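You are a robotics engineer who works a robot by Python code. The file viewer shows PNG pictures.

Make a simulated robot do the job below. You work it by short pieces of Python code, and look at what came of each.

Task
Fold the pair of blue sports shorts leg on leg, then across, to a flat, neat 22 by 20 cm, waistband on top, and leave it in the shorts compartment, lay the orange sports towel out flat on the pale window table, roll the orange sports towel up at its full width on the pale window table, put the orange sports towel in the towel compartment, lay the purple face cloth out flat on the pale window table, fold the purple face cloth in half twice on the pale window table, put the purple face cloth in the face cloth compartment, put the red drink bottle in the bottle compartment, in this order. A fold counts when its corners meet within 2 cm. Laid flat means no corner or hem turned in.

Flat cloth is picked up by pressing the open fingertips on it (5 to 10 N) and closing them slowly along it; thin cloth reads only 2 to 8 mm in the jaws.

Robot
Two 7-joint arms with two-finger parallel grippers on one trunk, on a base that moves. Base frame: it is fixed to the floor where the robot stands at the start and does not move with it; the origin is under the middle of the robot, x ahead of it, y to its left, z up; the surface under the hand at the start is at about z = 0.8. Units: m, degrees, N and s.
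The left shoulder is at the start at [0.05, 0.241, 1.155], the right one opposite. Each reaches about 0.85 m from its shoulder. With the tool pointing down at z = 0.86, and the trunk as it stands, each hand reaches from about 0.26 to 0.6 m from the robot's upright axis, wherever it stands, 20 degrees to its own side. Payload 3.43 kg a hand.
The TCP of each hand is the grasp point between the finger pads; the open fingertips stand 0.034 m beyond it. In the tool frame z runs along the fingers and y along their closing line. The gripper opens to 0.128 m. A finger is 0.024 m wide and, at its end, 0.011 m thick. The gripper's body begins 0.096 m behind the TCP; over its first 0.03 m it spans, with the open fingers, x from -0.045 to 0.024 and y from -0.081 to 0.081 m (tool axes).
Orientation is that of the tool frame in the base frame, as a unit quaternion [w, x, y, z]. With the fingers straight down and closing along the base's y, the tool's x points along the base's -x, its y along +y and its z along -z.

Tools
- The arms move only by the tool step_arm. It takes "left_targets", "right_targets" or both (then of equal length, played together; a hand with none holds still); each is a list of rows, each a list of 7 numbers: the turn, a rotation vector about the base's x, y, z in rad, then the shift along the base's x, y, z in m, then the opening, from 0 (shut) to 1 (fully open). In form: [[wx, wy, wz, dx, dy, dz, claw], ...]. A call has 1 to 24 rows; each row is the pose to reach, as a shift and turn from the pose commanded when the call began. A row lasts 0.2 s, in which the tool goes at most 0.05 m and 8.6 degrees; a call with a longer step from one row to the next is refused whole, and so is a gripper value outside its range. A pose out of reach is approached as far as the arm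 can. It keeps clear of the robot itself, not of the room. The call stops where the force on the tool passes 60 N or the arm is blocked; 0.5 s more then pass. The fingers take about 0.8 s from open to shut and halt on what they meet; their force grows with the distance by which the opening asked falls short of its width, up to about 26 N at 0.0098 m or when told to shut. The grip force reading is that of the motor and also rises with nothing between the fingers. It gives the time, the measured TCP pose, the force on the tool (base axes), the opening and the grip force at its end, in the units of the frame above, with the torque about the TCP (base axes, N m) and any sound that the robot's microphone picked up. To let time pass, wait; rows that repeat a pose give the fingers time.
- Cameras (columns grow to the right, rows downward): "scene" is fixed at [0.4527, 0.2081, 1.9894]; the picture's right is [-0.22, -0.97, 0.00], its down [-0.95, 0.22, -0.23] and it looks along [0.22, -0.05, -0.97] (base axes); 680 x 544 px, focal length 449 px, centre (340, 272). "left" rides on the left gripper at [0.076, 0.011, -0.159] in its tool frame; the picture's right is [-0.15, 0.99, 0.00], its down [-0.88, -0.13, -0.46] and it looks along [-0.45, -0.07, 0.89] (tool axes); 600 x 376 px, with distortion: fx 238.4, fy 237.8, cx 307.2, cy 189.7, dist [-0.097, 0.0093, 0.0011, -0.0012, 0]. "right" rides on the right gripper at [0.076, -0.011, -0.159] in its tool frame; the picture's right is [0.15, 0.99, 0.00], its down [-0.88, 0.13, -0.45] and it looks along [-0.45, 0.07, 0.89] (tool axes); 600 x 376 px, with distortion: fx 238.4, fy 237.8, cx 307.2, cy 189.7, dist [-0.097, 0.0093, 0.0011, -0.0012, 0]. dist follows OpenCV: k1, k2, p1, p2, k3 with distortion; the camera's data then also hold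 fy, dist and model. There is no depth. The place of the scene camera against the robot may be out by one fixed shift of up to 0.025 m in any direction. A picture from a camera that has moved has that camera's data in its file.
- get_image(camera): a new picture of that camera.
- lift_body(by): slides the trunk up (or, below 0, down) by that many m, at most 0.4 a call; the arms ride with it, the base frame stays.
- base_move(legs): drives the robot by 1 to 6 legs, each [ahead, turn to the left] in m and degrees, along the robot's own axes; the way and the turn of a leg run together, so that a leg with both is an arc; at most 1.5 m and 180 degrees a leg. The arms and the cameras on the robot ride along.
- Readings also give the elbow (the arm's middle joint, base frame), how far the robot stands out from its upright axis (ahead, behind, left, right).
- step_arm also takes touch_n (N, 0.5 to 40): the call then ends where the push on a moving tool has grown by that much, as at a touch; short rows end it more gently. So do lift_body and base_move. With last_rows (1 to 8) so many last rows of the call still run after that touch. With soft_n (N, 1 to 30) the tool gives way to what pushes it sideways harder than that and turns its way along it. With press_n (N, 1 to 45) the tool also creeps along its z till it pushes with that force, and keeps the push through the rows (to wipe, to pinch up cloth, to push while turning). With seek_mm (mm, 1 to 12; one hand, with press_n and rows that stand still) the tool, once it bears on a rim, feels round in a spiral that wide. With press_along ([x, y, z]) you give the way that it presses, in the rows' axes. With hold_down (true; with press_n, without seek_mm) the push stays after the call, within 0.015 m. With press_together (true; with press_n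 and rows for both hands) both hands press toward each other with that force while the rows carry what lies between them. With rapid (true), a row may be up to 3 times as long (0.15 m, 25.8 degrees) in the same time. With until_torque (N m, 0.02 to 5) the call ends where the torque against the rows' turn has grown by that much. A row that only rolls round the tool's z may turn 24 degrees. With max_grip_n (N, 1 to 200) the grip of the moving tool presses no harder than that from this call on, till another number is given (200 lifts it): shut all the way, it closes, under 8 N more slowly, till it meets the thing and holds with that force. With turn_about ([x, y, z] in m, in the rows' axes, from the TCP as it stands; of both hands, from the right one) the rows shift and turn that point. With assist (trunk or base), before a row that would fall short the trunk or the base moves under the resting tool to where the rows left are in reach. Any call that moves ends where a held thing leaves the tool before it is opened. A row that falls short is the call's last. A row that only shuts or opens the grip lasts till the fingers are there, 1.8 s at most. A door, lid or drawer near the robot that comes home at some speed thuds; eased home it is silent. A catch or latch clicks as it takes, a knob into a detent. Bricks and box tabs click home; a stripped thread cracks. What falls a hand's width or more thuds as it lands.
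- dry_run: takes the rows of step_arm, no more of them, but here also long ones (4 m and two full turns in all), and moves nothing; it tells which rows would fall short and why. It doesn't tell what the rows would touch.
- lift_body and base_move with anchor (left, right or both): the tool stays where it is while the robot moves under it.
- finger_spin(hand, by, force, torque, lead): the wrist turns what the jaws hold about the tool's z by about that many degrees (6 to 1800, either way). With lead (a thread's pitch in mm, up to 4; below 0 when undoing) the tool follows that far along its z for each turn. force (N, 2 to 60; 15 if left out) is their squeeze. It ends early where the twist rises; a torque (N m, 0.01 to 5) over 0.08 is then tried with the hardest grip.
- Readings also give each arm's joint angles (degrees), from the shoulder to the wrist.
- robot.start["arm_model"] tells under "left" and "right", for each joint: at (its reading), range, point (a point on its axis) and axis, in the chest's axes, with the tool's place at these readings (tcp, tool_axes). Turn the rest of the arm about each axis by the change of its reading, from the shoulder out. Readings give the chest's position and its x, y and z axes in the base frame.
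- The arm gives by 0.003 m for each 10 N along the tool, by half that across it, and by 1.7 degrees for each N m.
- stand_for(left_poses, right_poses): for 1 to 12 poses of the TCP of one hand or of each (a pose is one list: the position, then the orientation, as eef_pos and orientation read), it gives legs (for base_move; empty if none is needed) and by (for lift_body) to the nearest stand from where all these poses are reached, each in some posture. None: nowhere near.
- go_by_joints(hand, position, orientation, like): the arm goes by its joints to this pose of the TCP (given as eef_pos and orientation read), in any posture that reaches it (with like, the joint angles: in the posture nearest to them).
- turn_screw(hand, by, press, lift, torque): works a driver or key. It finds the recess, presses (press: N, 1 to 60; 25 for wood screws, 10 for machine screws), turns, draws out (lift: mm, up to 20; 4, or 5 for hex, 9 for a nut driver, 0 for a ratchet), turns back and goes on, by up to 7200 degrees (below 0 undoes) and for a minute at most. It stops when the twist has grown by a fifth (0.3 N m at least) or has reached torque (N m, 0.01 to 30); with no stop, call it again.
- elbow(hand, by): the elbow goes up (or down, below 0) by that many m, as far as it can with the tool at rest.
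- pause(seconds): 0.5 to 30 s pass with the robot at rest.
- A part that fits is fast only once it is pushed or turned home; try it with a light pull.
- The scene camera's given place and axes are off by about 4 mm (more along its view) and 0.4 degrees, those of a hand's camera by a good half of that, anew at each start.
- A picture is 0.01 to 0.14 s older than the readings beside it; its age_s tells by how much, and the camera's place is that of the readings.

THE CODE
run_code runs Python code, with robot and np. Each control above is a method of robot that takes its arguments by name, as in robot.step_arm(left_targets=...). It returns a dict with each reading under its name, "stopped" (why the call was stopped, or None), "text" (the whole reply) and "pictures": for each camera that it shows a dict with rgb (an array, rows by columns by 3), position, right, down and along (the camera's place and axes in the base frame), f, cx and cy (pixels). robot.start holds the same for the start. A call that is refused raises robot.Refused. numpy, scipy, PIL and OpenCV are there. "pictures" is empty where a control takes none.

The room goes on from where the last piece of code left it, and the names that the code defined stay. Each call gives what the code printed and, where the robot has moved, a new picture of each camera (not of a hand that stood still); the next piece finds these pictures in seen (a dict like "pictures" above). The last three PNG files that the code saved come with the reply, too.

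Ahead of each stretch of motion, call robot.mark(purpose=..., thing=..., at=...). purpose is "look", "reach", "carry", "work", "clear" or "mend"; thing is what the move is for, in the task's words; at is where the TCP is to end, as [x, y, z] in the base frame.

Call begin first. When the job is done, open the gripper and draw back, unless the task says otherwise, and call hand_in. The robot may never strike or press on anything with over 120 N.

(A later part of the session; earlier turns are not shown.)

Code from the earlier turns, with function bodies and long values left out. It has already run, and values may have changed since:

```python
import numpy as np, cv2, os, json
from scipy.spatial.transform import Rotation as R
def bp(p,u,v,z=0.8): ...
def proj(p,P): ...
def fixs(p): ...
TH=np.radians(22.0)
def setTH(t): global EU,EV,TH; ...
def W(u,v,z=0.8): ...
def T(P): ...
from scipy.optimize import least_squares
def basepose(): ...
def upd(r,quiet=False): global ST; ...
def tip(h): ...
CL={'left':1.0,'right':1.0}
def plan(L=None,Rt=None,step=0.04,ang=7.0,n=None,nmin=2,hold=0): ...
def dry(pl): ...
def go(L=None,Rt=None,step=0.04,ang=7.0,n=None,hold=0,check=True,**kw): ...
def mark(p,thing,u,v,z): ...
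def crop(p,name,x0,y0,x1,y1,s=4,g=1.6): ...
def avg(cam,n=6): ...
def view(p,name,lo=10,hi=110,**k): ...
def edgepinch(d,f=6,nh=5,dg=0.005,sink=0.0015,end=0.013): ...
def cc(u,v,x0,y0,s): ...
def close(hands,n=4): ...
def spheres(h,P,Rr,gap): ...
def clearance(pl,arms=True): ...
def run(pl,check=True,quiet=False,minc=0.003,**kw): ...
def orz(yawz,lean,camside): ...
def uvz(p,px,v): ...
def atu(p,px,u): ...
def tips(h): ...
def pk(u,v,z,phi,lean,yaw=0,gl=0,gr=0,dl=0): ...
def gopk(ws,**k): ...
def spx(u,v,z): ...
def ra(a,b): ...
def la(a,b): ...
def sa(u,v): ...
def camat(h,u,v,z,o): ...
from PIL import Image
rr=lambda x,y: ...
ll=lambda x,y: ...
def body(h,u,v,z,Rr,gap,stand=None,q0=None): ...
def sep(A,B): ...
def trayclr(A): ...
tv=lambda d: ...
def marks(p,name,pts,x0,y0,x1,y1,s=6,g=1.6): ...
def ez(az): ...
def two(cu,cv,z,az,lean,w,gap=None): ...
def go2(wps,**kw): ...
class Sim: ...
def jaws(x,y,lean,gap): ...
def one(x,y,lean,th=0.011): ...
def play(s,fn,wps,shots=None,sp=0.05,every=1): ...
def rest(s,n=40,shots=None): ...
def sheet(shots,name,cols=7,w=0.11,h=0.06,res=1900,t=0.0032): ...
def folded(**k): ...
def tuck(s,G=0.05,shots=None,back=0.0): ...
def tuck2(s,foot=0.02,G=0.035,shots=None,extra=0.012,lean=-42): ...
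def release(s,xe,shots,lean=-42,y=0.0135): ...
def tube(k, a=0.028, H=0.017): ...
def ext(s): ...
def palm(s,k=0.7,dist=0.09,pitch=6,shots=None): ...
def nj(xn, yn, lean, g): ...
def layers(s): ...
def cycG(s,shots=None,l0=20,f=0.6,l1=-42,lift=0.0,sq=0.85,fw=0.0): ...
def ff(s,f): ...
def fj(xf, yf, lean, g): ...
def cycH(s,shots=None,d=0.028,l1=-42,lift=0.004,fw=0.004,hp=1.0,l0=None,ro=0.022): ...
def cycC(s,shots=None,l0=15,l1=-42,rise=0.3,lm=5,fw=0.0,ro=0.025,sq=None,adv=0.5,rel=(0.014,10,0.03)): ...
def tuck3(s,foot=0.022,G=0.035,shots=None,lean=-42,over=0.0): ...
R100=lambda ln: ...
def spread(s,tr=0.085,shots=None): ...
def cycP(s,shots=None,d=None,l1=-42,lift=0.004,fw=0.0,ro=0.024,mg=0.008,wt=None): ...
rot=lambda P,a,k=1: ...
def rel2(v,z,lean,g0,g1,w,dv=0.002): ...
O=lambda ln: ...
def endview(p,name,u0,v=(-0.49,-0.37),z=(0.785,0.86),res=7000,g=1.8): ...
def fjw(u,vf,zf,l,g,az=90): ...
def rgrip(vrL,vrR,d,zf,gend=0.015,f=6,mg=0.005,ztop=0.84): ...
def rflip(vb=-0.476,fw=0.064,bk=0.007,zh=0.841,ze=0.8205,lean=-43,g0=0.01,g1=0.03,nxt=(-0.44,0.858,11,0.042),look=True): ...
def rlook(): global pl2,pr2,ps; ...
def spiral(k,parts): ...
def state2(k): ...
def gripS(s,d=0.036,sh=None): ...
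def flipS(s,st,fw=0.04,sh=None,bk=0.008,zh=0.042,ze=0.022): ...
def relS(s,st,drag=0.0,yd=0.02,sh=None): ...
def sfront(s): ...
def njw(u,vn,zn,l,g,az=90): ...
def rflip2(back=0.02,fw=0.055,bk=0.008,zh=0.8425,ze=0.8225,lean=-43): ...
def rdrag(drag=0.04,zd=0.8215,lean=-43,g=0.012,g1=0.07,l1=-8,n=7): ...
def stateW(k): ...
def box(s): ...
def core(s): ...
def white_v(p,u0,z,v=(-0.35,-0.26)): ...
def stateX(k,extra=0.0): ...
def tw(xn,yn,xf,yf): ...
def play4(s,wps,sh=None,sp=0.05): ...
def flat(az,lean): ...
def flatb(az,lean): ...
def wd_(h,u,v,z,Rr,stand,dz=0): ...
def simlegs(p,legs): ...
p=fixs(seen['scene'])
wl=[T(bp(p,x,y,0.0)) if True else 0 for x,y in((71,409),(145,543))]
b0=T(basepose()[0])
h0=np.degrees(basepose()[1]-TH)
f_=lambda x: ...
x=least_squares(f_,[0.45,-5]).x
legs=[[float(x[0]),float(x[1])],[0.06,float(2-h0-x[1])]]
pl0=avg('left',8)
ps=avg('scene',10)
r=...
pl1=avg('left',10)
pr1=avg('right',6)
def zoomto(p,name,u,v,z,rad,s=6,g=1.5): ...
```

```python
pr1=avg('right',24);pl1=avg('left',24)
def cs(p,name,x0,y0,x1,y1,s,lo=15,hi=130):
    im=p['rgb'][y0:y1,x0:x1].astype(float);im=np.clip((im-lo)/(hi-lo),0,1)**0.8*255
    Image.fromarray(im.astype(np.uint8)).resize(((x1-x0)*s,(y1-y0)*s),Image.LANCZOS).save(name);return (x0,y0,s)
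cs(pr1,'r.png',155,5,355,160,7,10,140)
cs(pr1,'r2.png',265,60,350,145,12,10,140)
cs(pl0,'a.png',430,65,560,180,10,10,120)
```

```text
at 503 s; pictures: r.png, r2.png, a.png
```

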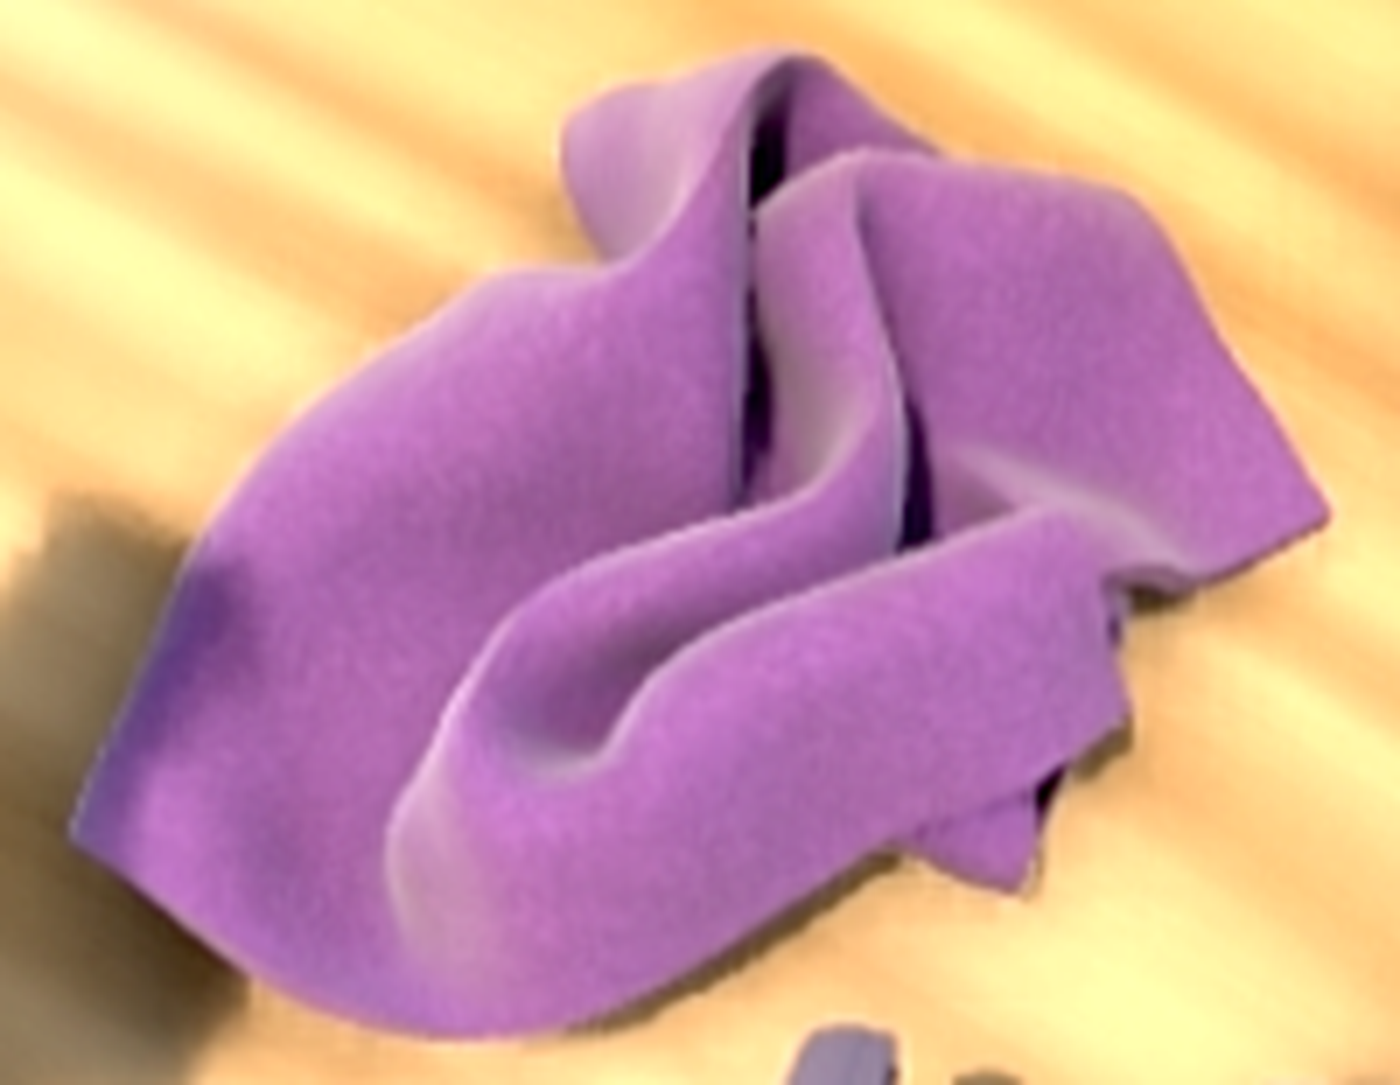

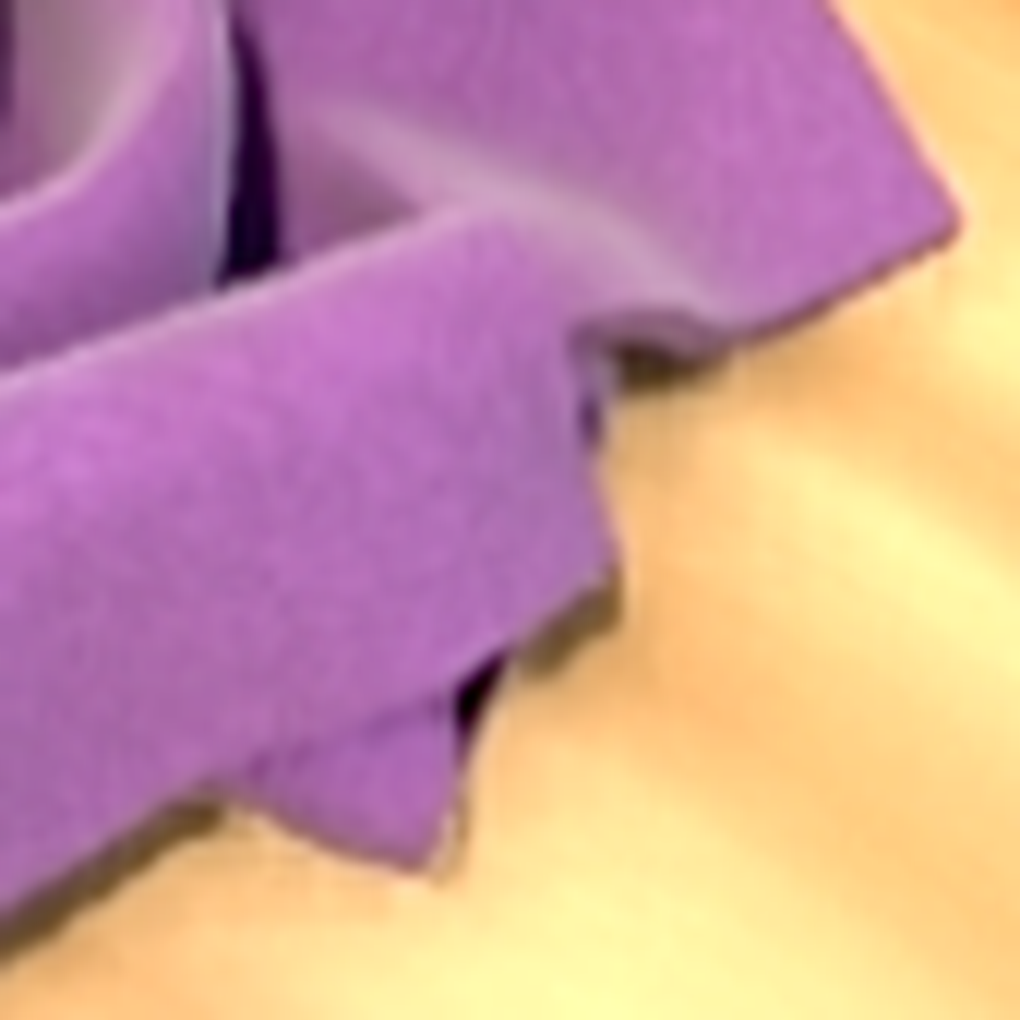

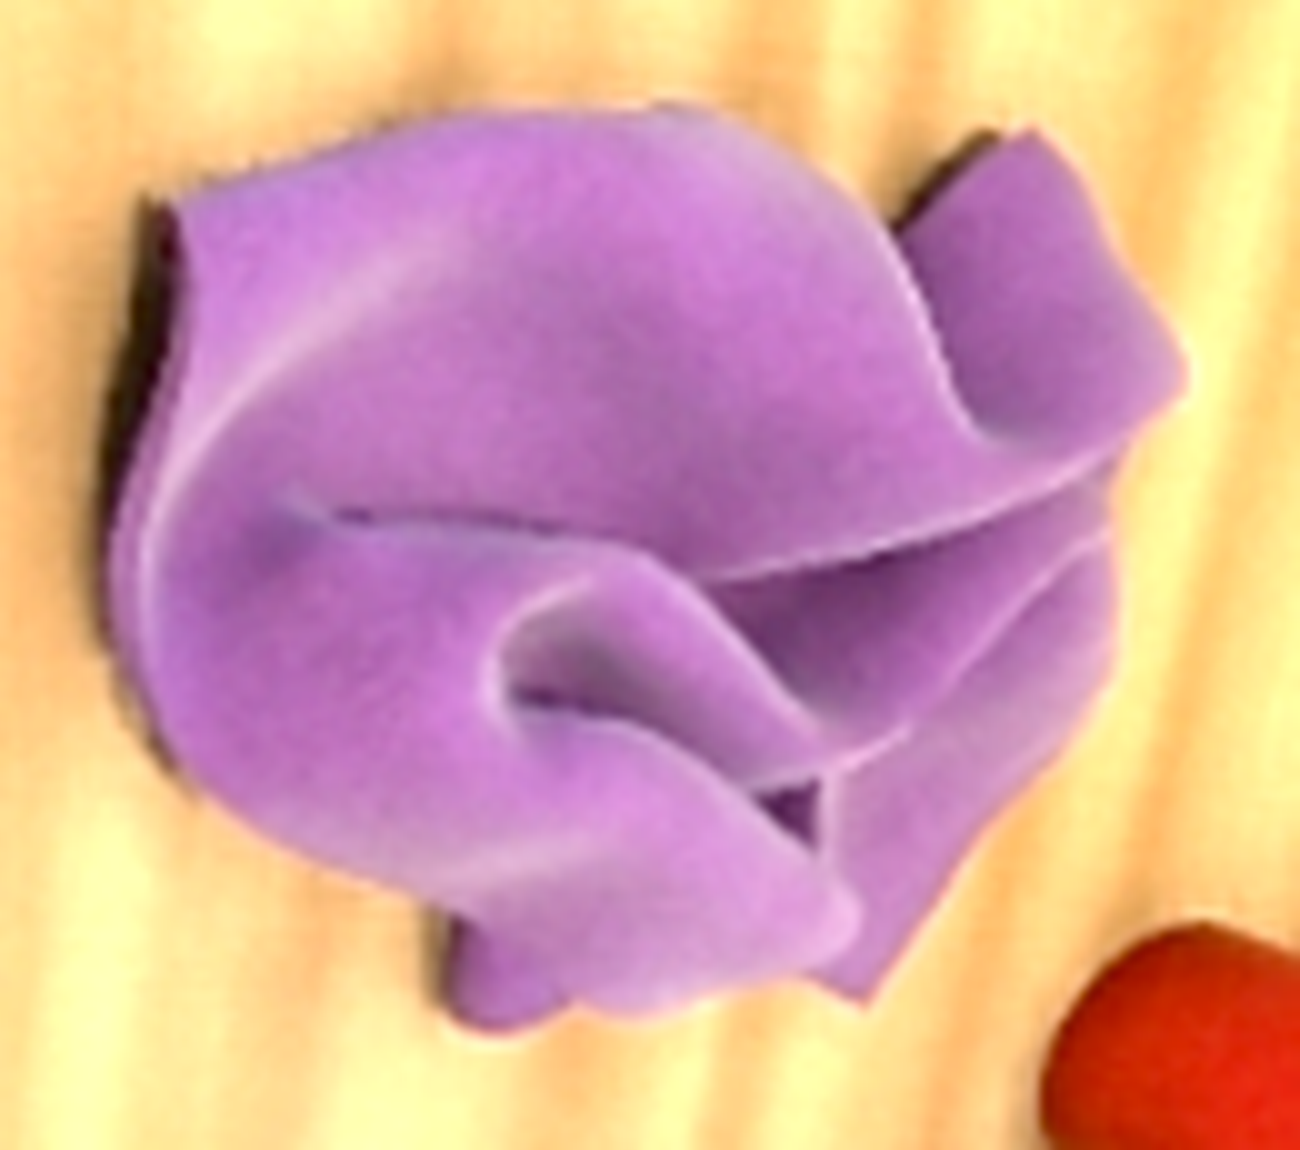

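```python
def px(o,x,y): return (o[0]+(x+0.5)/o[2]-0.5,o[1]+(y+0.5)/o[2]-0.5)
def sp_(u,v,z=0.81): return tuple(proj(fixs(ps),W(u,v,z)[None])[0])
oR=(155,5,7);oA=(430,65,10);oL=(299,84,5)
pts={'C':[(pr1,px(oR,1328,515)),(pl0,px(oA,865,1005)),(pl1,px(oL,697,708)),(ps,sp_(0.897,-0.012))],
 'B':[(pl0,px(oA,1030,130)),(pl1,px(oL,745,240)),(ps,sp_(0.895,0.145))],
 'P3':[(pr1,px(oR,790,50)),(pl0,px(oA,1190,370)),(pl1,px(oL,838,390)),(ps,sp_(0.922,0.105))],
 'P1':[(pr1,px(oR,1140,195)),(pl0,px(oA,1115,660)),(pl1,px(oL,822,540)),(ps,sp_(0.932,0.05))],
 'E':[(pr1,px(oR,1128,715)),(ps,sp_(0.845,0.0))],
 'D':[(pr1,px(oR,1020,890)),(ps,sp_(0.805,0.002))],
 'A':[(pr1,px(oR,72,835)),(pl0,px(oA,175,205)),(ps,sp_(0.735,0.148))],
 'ridgeEnd':[(pr1,px(oR,1060,510)),(pl0,px(oA,855,910)),(ps,sp_(0.866,0.02))],
 'Bnotch':[(pl0,px(oA,900,230)),(pl1,px(oL,650,325)),(ps,sp_(0.865,0.117))]}
def tri2(obs):
    A_=np.zeros((3,3));b_=np.zeros(3);L_=[]
    for p,(x,y) in obs:
        q=fixs(p) if p is ps else p;o=np.array(q['position']);d=bp(q,x,y,0.8)-o;d/=np.linalg.norm(d);M=np.eye(3)-np.outer(d,d);A_+=M;b_+=M@o;L_.append((M,o))
    X=np.linalg.solve(A_,b_);return T(X).round(4),[round(float(np.linalg.norm(M@(X-o))),4) for M,o in L_]
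for k_,o in pts.items(): print(k_,*tri2(o))
```

```text
C [ 0.8971 -0.0134  0.8046] [0.0017, 0.0003, 0.0008, 0.0021]
B [0.8949 0.1439 0.8058] [0.0005, 0.0019, 0.002]
P3 [0.9114 0.1055 0.829 ] [0.0031, 0.0009, 0.002, 0.0041]
P1 [0.9303 0.0481 0.8109] [0.002, 0.0029, 0.0032, 0.0022]
E [0.8542 0.0006 0.7754] [0.0015, 0.0015]
D [0.8099 0.0017 0.7849] [0.0017, 0.0017]
A [0.7303 0.1467 0.8145] [0.0028, 0.0011, 0.0038]
ridgeEnd [0.8569 0.0218 0.8341] [0.0023, 0.0005, 0.0025]
Bnotch [0.8683 0.1232 0.8043] [0.0068, 0.0015, 0.0059]
at 503 s; pictures: none, as the robot has not moved
```

```python
mark('work','purple face cloth',0.515,0.07,0.845)
r=go([(0.745,0.105,0.875,orz(0,6,1),0.02),(0.757,0.088,0.845,orz(0,5,1),0.02),(0.757,0.087,0.816,orz(0,4,1),0.02)],[(0.71,-0.075,0.905,flat(20,18),0.04),(0.675,-0.095,0.91,flat(18,10),0.04),(0.66,-0.10,0.91,flat(18,6),0.04)],step=0.022)
if r is not None:
    D=-0.24*EU-0.018*EV;c=CL['left']
    rows=[[0,0,0,0,0,0,c]]*5+[[0,0,0,*map(float,D*s),c] for s in (0.5-0.5*np.cos(np.linspace(0,np.pi,14)[1:]))]
    r=upd(robot.step_arm(left_targets=rows,press_n=4))
    t_=tip('left')
    mark('reach','purple face cloth',0.655,0.11,0.84)
    r=go([(t_[0],t_[1],0.85,orz(0,3,1),0.025),(0.56,0.12,0.885,orz(0,2,1),0.04),(0.60,0.16,0.895,orz(0,2,1),0.04)],None,step=0.025)
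pl1=avg('left',10);pr1=avg('right',8);ps=avg('scene',8)
view(ps,'sc_t.png',0,160,u=(0.44,0.78),v=(-0.10,0.22),z=0.81,res=2600,grid=0.02)
print(zoomto(pl1,'l.png',0.60,0.06,0.81,105,5),zoomto(pr1,'r.png',0.60,0.06,0.81,120,5))
```

```text
t=505.2 base [ 0.1214 -0.011 ] -0.4 chestz 1.1519
   left tip [0.7566 0.0871 0.816 ] gap 0.0201 gf 0.1 F [-0.8  0.6 -0.4] q [  92    3 -116   38  110  -72  -57]
   right tip [ 0.6595 -0.0997  0.9108] gap 0.0399 gf 0.1 F [-1.  -0.  -0.1] q [ 106   21 -109   82  -77   75   39]
t=509.2 base [ 0.1214 -0.011 ] -0.4 chestz 1.1519
   left tip [0.5204 0.0688 0.8056] gap 0.0201 gf 0.5 F [4.2 0.9 6.5] q [ 104   23 -120  112   88  -62   -2]
   right tip [ 0.6597 -0.0999  0.9107] gap 0.0399 gf 0.1 F [-0.9  0.1 -0.3] q [ 106   21 -109   82  -77   75   39]
t=511.4 base [ 0.1214 -0.011 ] -0.4 chestz 1.1533
   left tip [0.5974 0.1609 0.8916] gap 0.0408 gf 0.0 F [-0.4  0.6 -1. ] q [ 110   36 -115   99  103  -74  -32]
   right tip [ 0.6599 -0.1     0.9108] gap 0.0399 gf 0.0 F [-1.4  0.6  0.5] q [ 106   21 -109   82  -77   74   39]
(213, 107, 5) (53, 14, 5)
at 511 s; pictures: scene, right, left, sc_t.png, l.png, r.png
```

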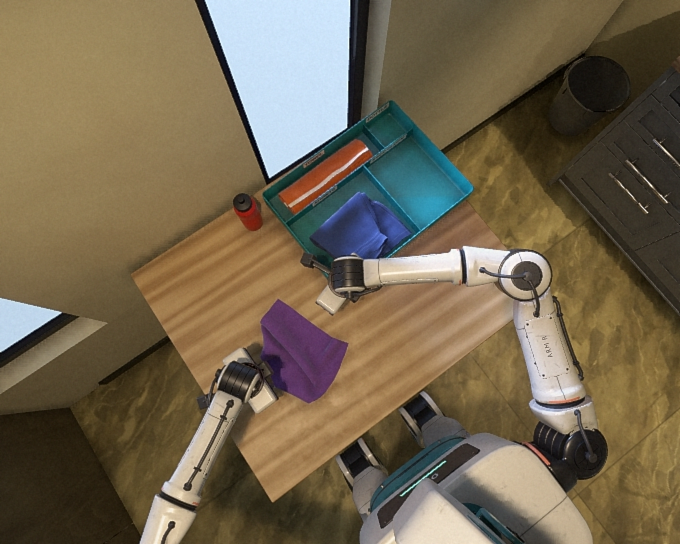

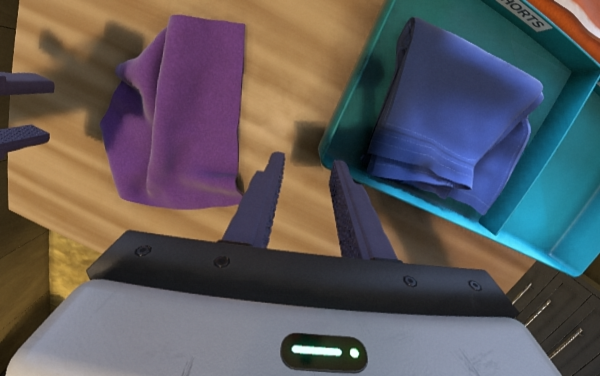

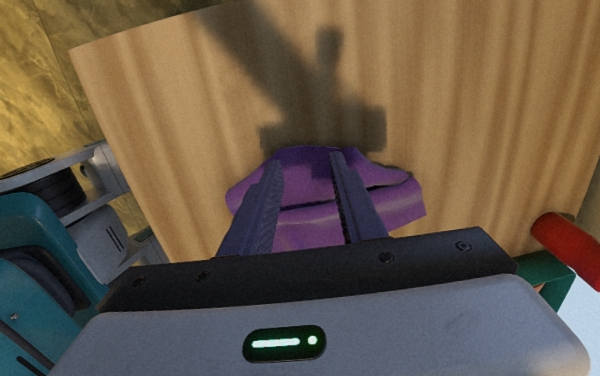

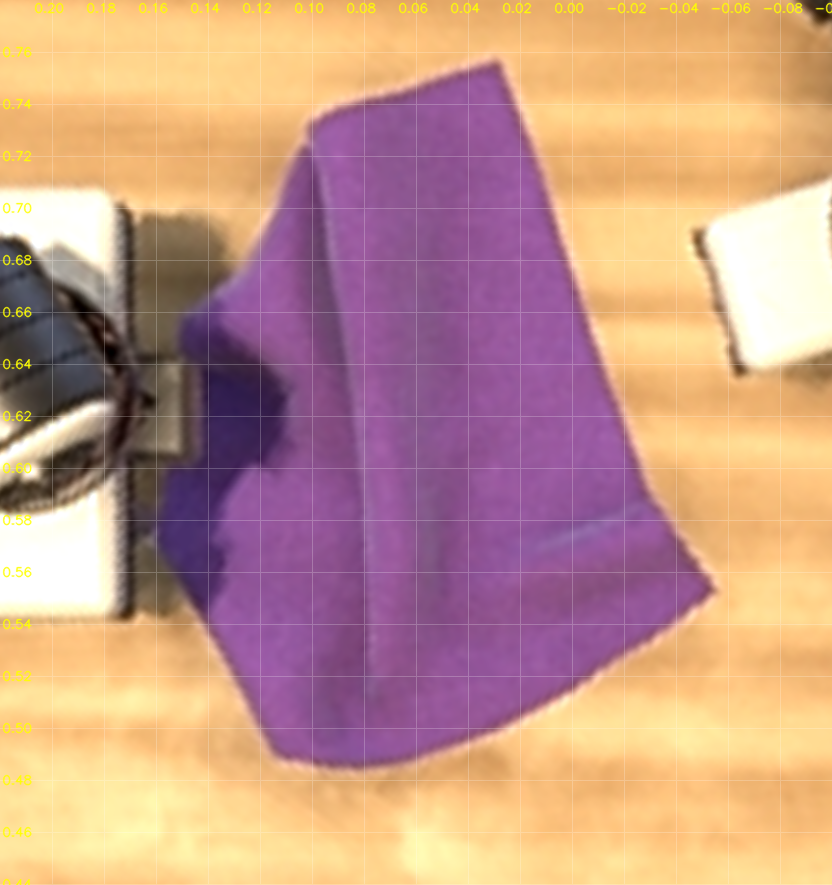

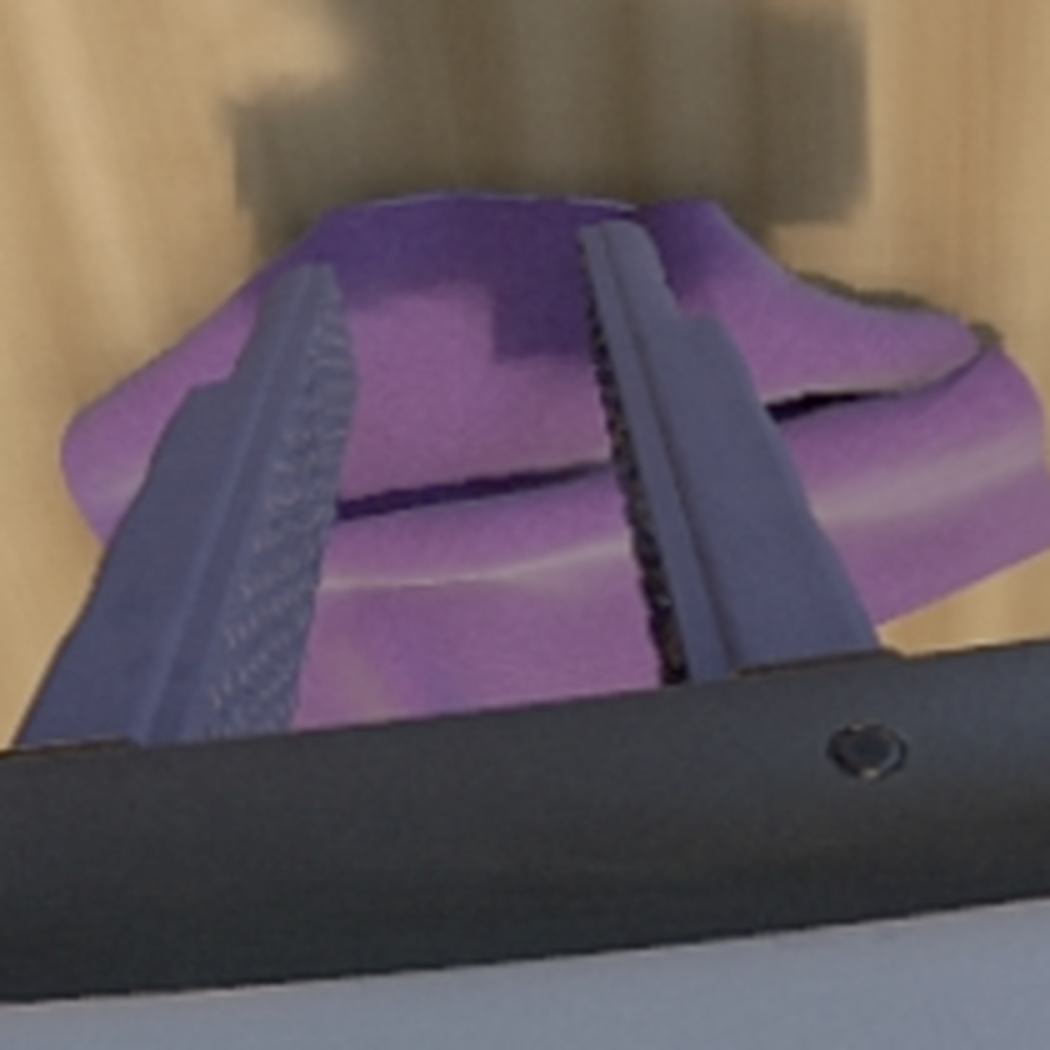

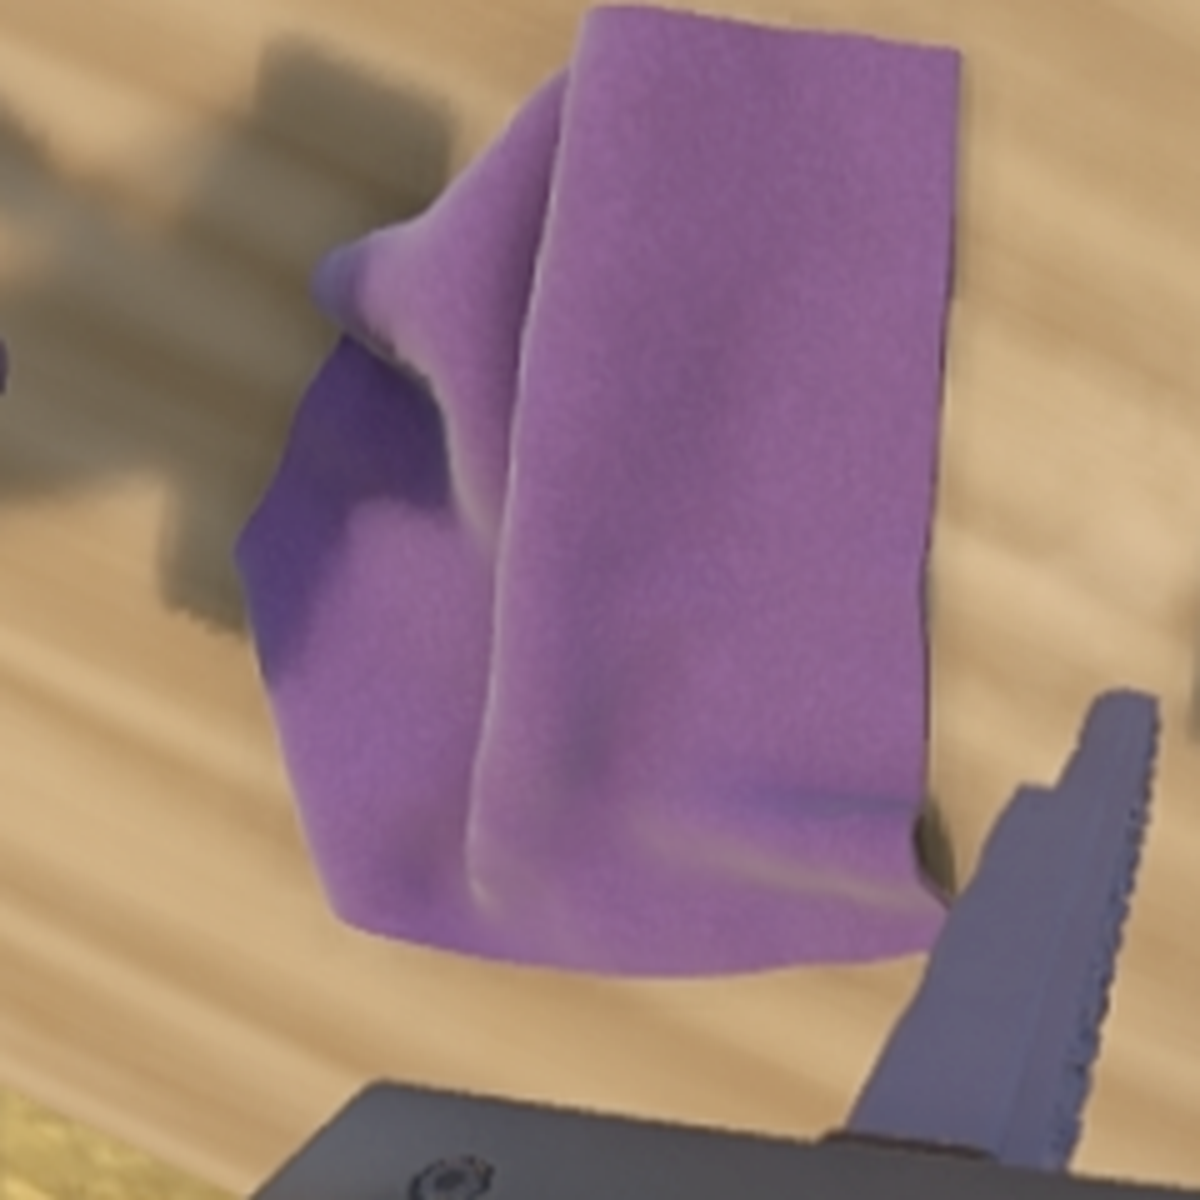

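```python
view(ps,'a.png',0,160,u=(0.52,0.78),v=(-0.08,0.08),z=0.803,res=3500,grid=0.01)
view(pr1,'b.png',0,160,u=(0.52,0.78),v=(-0.08,0.08),z=0.803,res=3500,grid=0.01)
Image.fromarray(np.hstack([np.array(Image.open(n)) for n in('a.png','b.png')])).save('sc_t.png')
```

```text
at 511 s; pictures: a.png, b.png, sc_t.png
```

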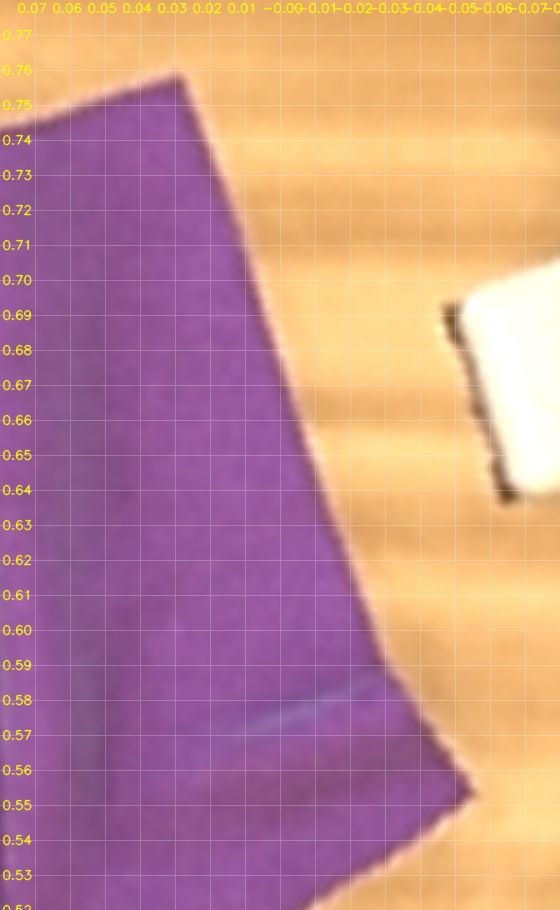

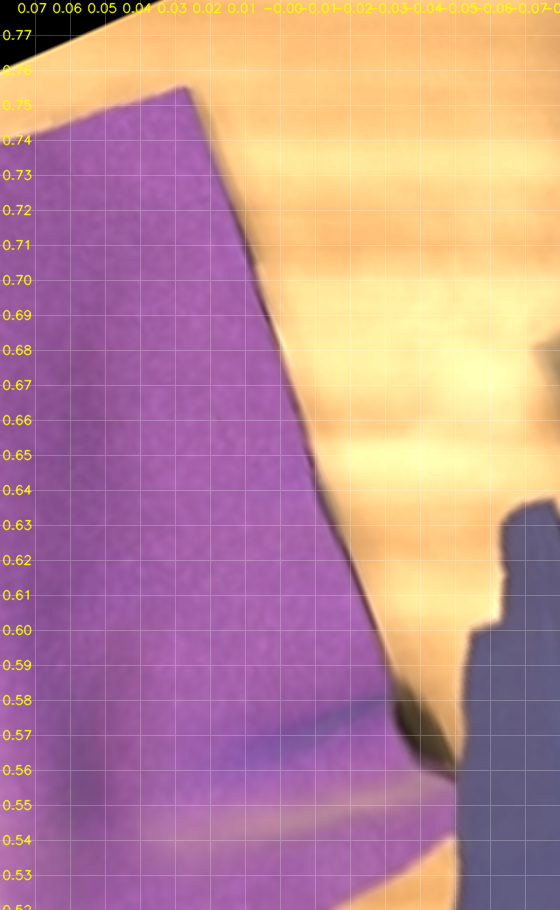

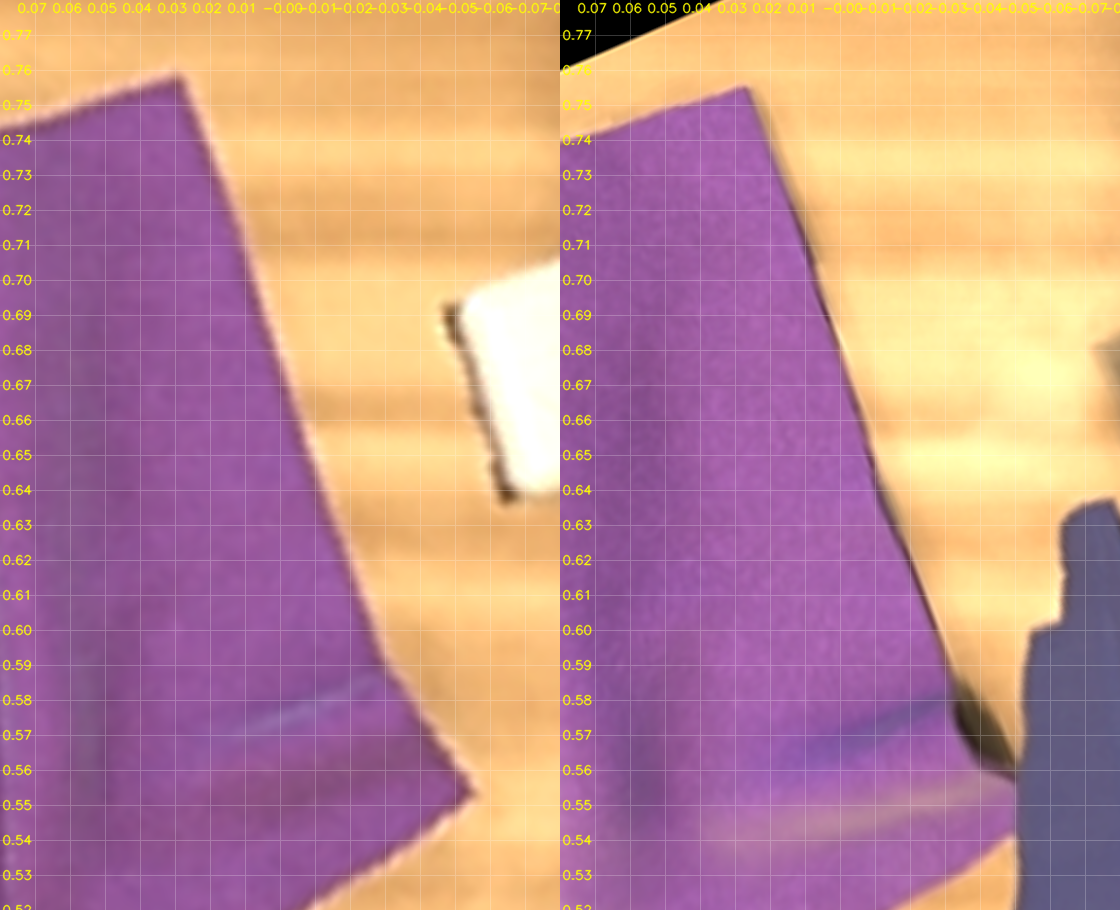

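```python
def ez3(a): e=ez(a);return e[0]*EU+e[1]*EV
def tilt(Rr,az,deg):
    """lean the wrist toward azimuth az by deg"""
    return R.from_rotvec(np.radians(deg)*ez3(az+90))*Rr
RL=tilt(orz(-70,-3,1),200,4);RR=tilt(orz(-60,-3,1),205,3);g=0.038
L_=[(0.67,0.115,0.885,orz(-35,0,1),g),(0.730,0.045,0.85,tilt(orz(-66,-3,1),200,4),g),(0.7357,0.0335,0.825,RL,g),(0.7357,0.0335,0.8068,RL,g)]
R_=[(0.58,-0.085,0.885,orz(-66,0,1),g),(0.561,-0.042,0.85,RR,g),(0.5617,-0.0346,0.825,RR,g),(0.5617,-0.0346,0.8068,RR,g)]
pl=plan(L_,R_,step=0.02);print(clearance(pl),dry(pl))
mark('reach','purple face cloth',0.5617,-0.0346,0.84)
r=run(pl)
if r is not None:
    r=edgepinch({'left':tuple(ez(110)),'right':tuple(ez(120))},f=7,nh=4)
```

```text
(0.023, 10, (25, 28)) every row is in reach
t=514.4 base [ 0.1214 -0.011 ] -0.4 chestz 1.1524
   left tip [0.7361 0.0336 0.8071] gap 0.0381 gf 0.1 F [-0.6  1.4  2.1] q [  87   -8 -108   29   99  -79 -123]
   right tip [ 0.5622 -0.035   0.8059] gap 0.0399 gf 0.0 F [-0.   0.8  1.9] q [  97   16 -113   94  -84   65   46]
t=517.6 base [ 0.1214 -0.011 ] -0.4 chestz 1.1523
   left tip [0.7311 0.0455 0.8054] gap 0.0057 gf 6.0 F [ 1.8 -2.1  8. ] q [  88   -2 -108   38   98  -78 -119]
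   right tip [ 0.5547 -0.0223  0.8031] gap 0.0054 gf 4.5 F [-0.4 -0.9  8.4] q [  97   14 -113   94  -85   64   48]
at 518 s; pictures: scene, right, left
```

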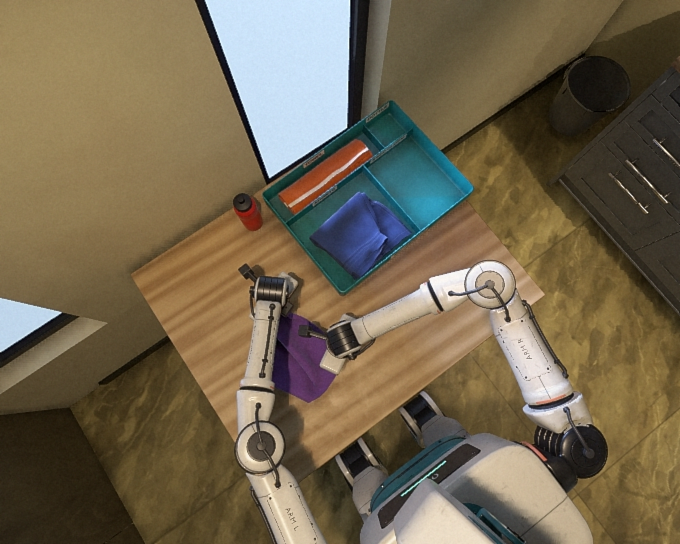

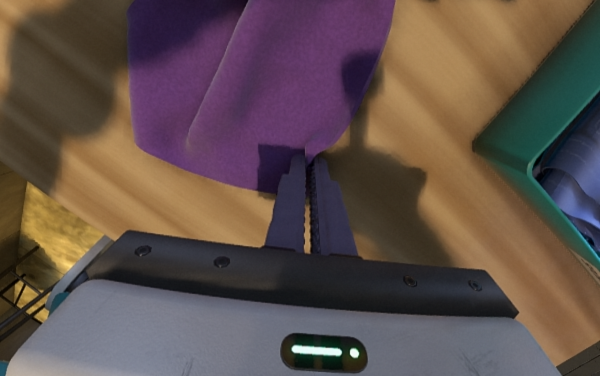

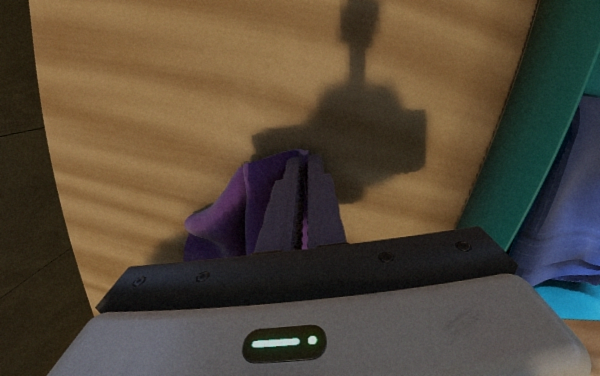

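```python
mark('work','purple face cloth',0.70,-0.052,1.09)
r=go2([(0.640,0.016,0.86,-64,0,0.190),(0.645,0.03,0.95,-42,4,0.193),(0.665,0.04,1.03,-18,10,0.195),(0.70,0.045,1.065,0,16,0.196)],step=0.028,ang=6)
pl1=avg('left',6);pr1=avg('right',4);ps=avg('scene',4)
print(zoomto(ps,'sc_t.png',0.70,0.045,0.95,90,5))
cs(pl1,'l.png',150,100,450,300,4,5,120);cs(pr1,'r.png',150,0,450,250,4,5,140)
```

```text
t=520.9 base [ 0.1214 -0.011 ] -0.4 chestz 1.1527
   left tip [0.6996 0.145  1.0605] gap 0.0054 gf 5.3 F [ 0.8  0.5 -1.5] q [ 119   28 -104   79  103  -85  -40]
   right tip [ 0.6998 -0.0527  1.0627] gap 0.0030 gf 25.9 F [-1.7  0.3  0.5] q [114  11 -96  68 -81  89 -33]
(187, 221, 5)
at 524 s; pictures: scene, right, left, sc_t.png, l.png, r.png
```

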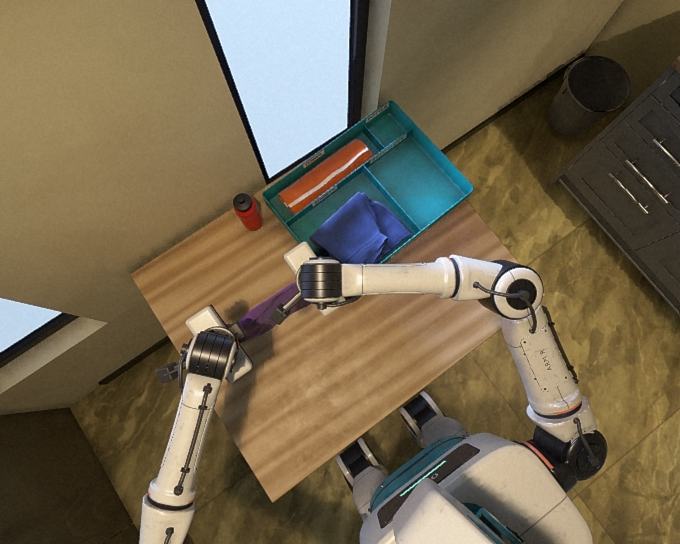

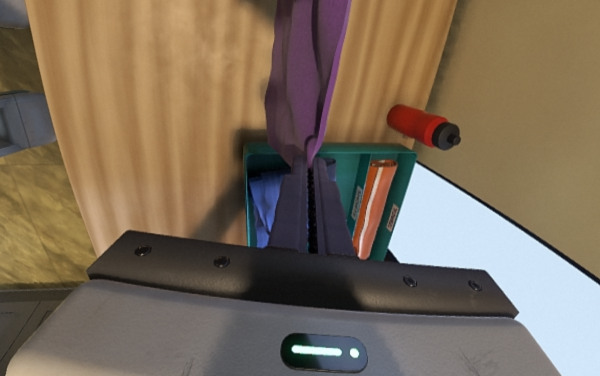

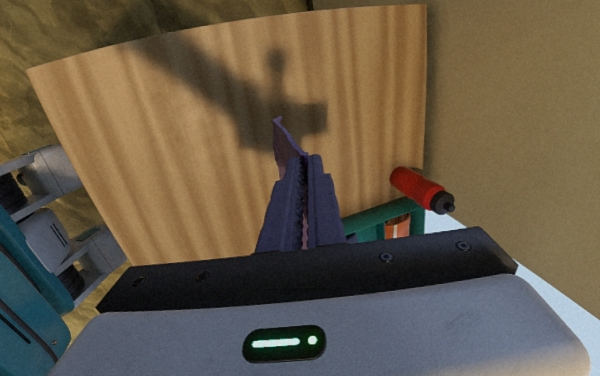

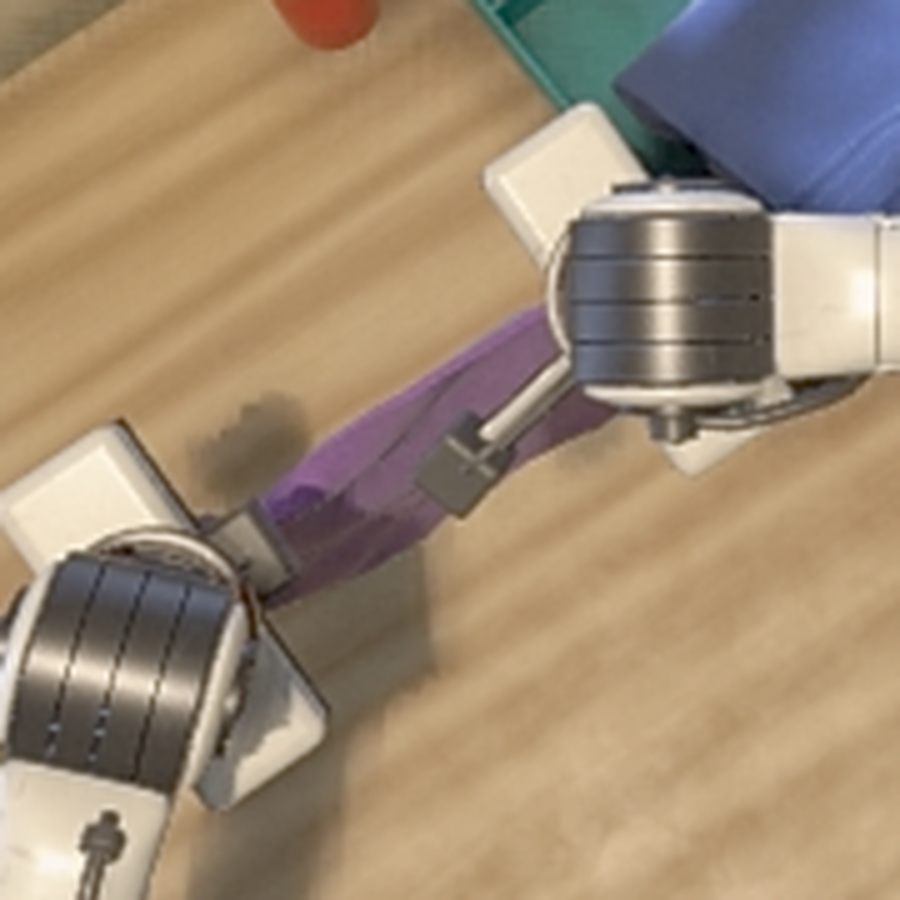

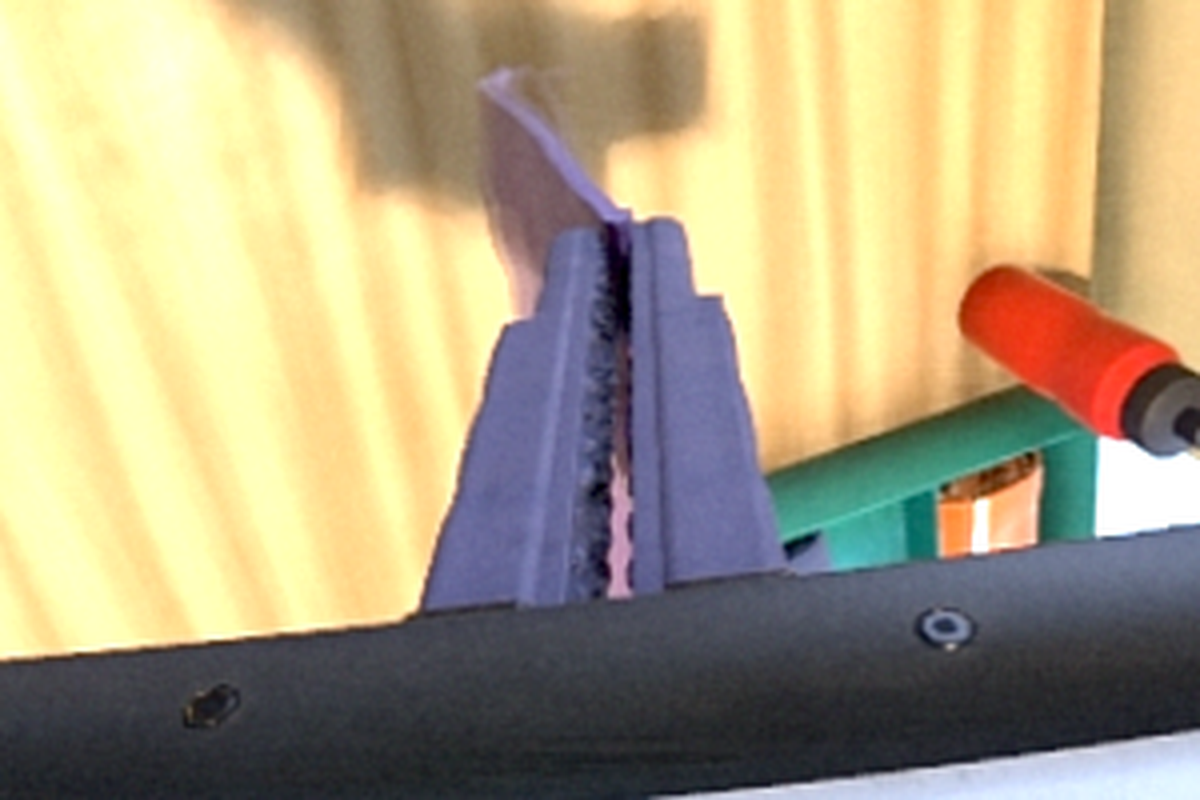

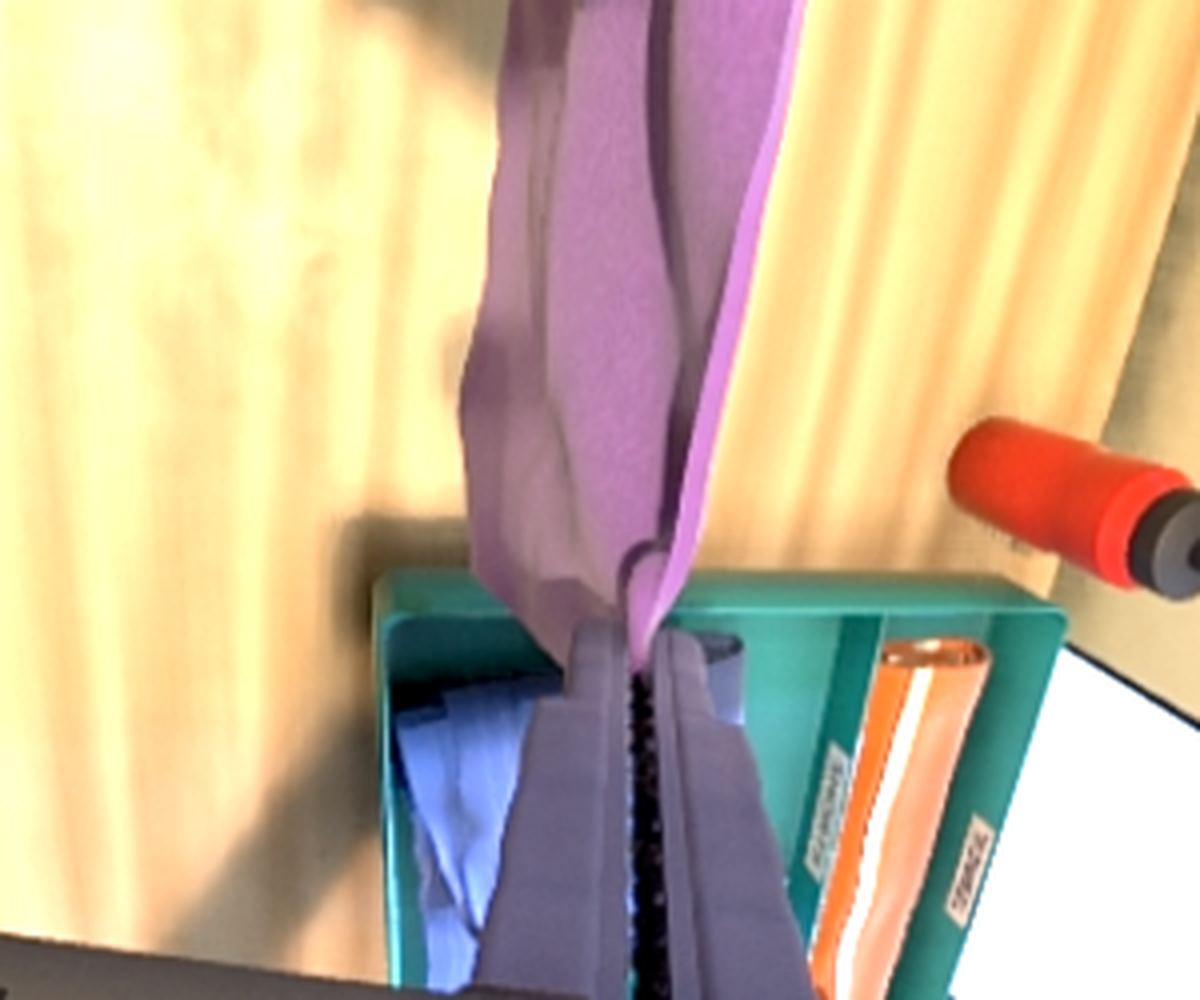

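```python
mark('work','purple face cloth',0.486,-0.045,0.843)
vc=0.055;w=0.2
r=go2([(0.76,0.052,1.06,0,22,w),(0.792,vc,1.04,0,25,w),(0.775,vc,1.012,0,24,w),(0.70,vc,0.95,0,22,w),(0.61,vc,0.885,0,22,w),(0.54,vc,0.838,0,24,w),(0.51,vc,0.819,0,25,w),(0.50,vc,0.812,0,25,w)],step=0.02)
ps=avg('scene',4);pl1=avg('left',4);pr1=avg('right',3)
view(ps,'sc_t.png',0,160,u=(0.44,0.78),v=(-0.10,0.22),z=0.803,res=2600,grid=0.02)
```

```text
t=529.1 base [ 0.1214 -0.011 ] -0.4 chestz 1.1534
   left tip [0.5001 0.1544 0.8126] gap 0.0054 gf 4.9 F [ 1.6 -0.1 -0.4] q [  99   43 -124  140   46  -73   18]
   right tip [ 0.4997 -0.045   0.8116] gap 0.0030 gf 26.6 F [-0.9  1.6  0.7] q [  98   12 -117  125 -122   76   31]
at 529 s; pictures: scene, right, left, sc_t.png
```

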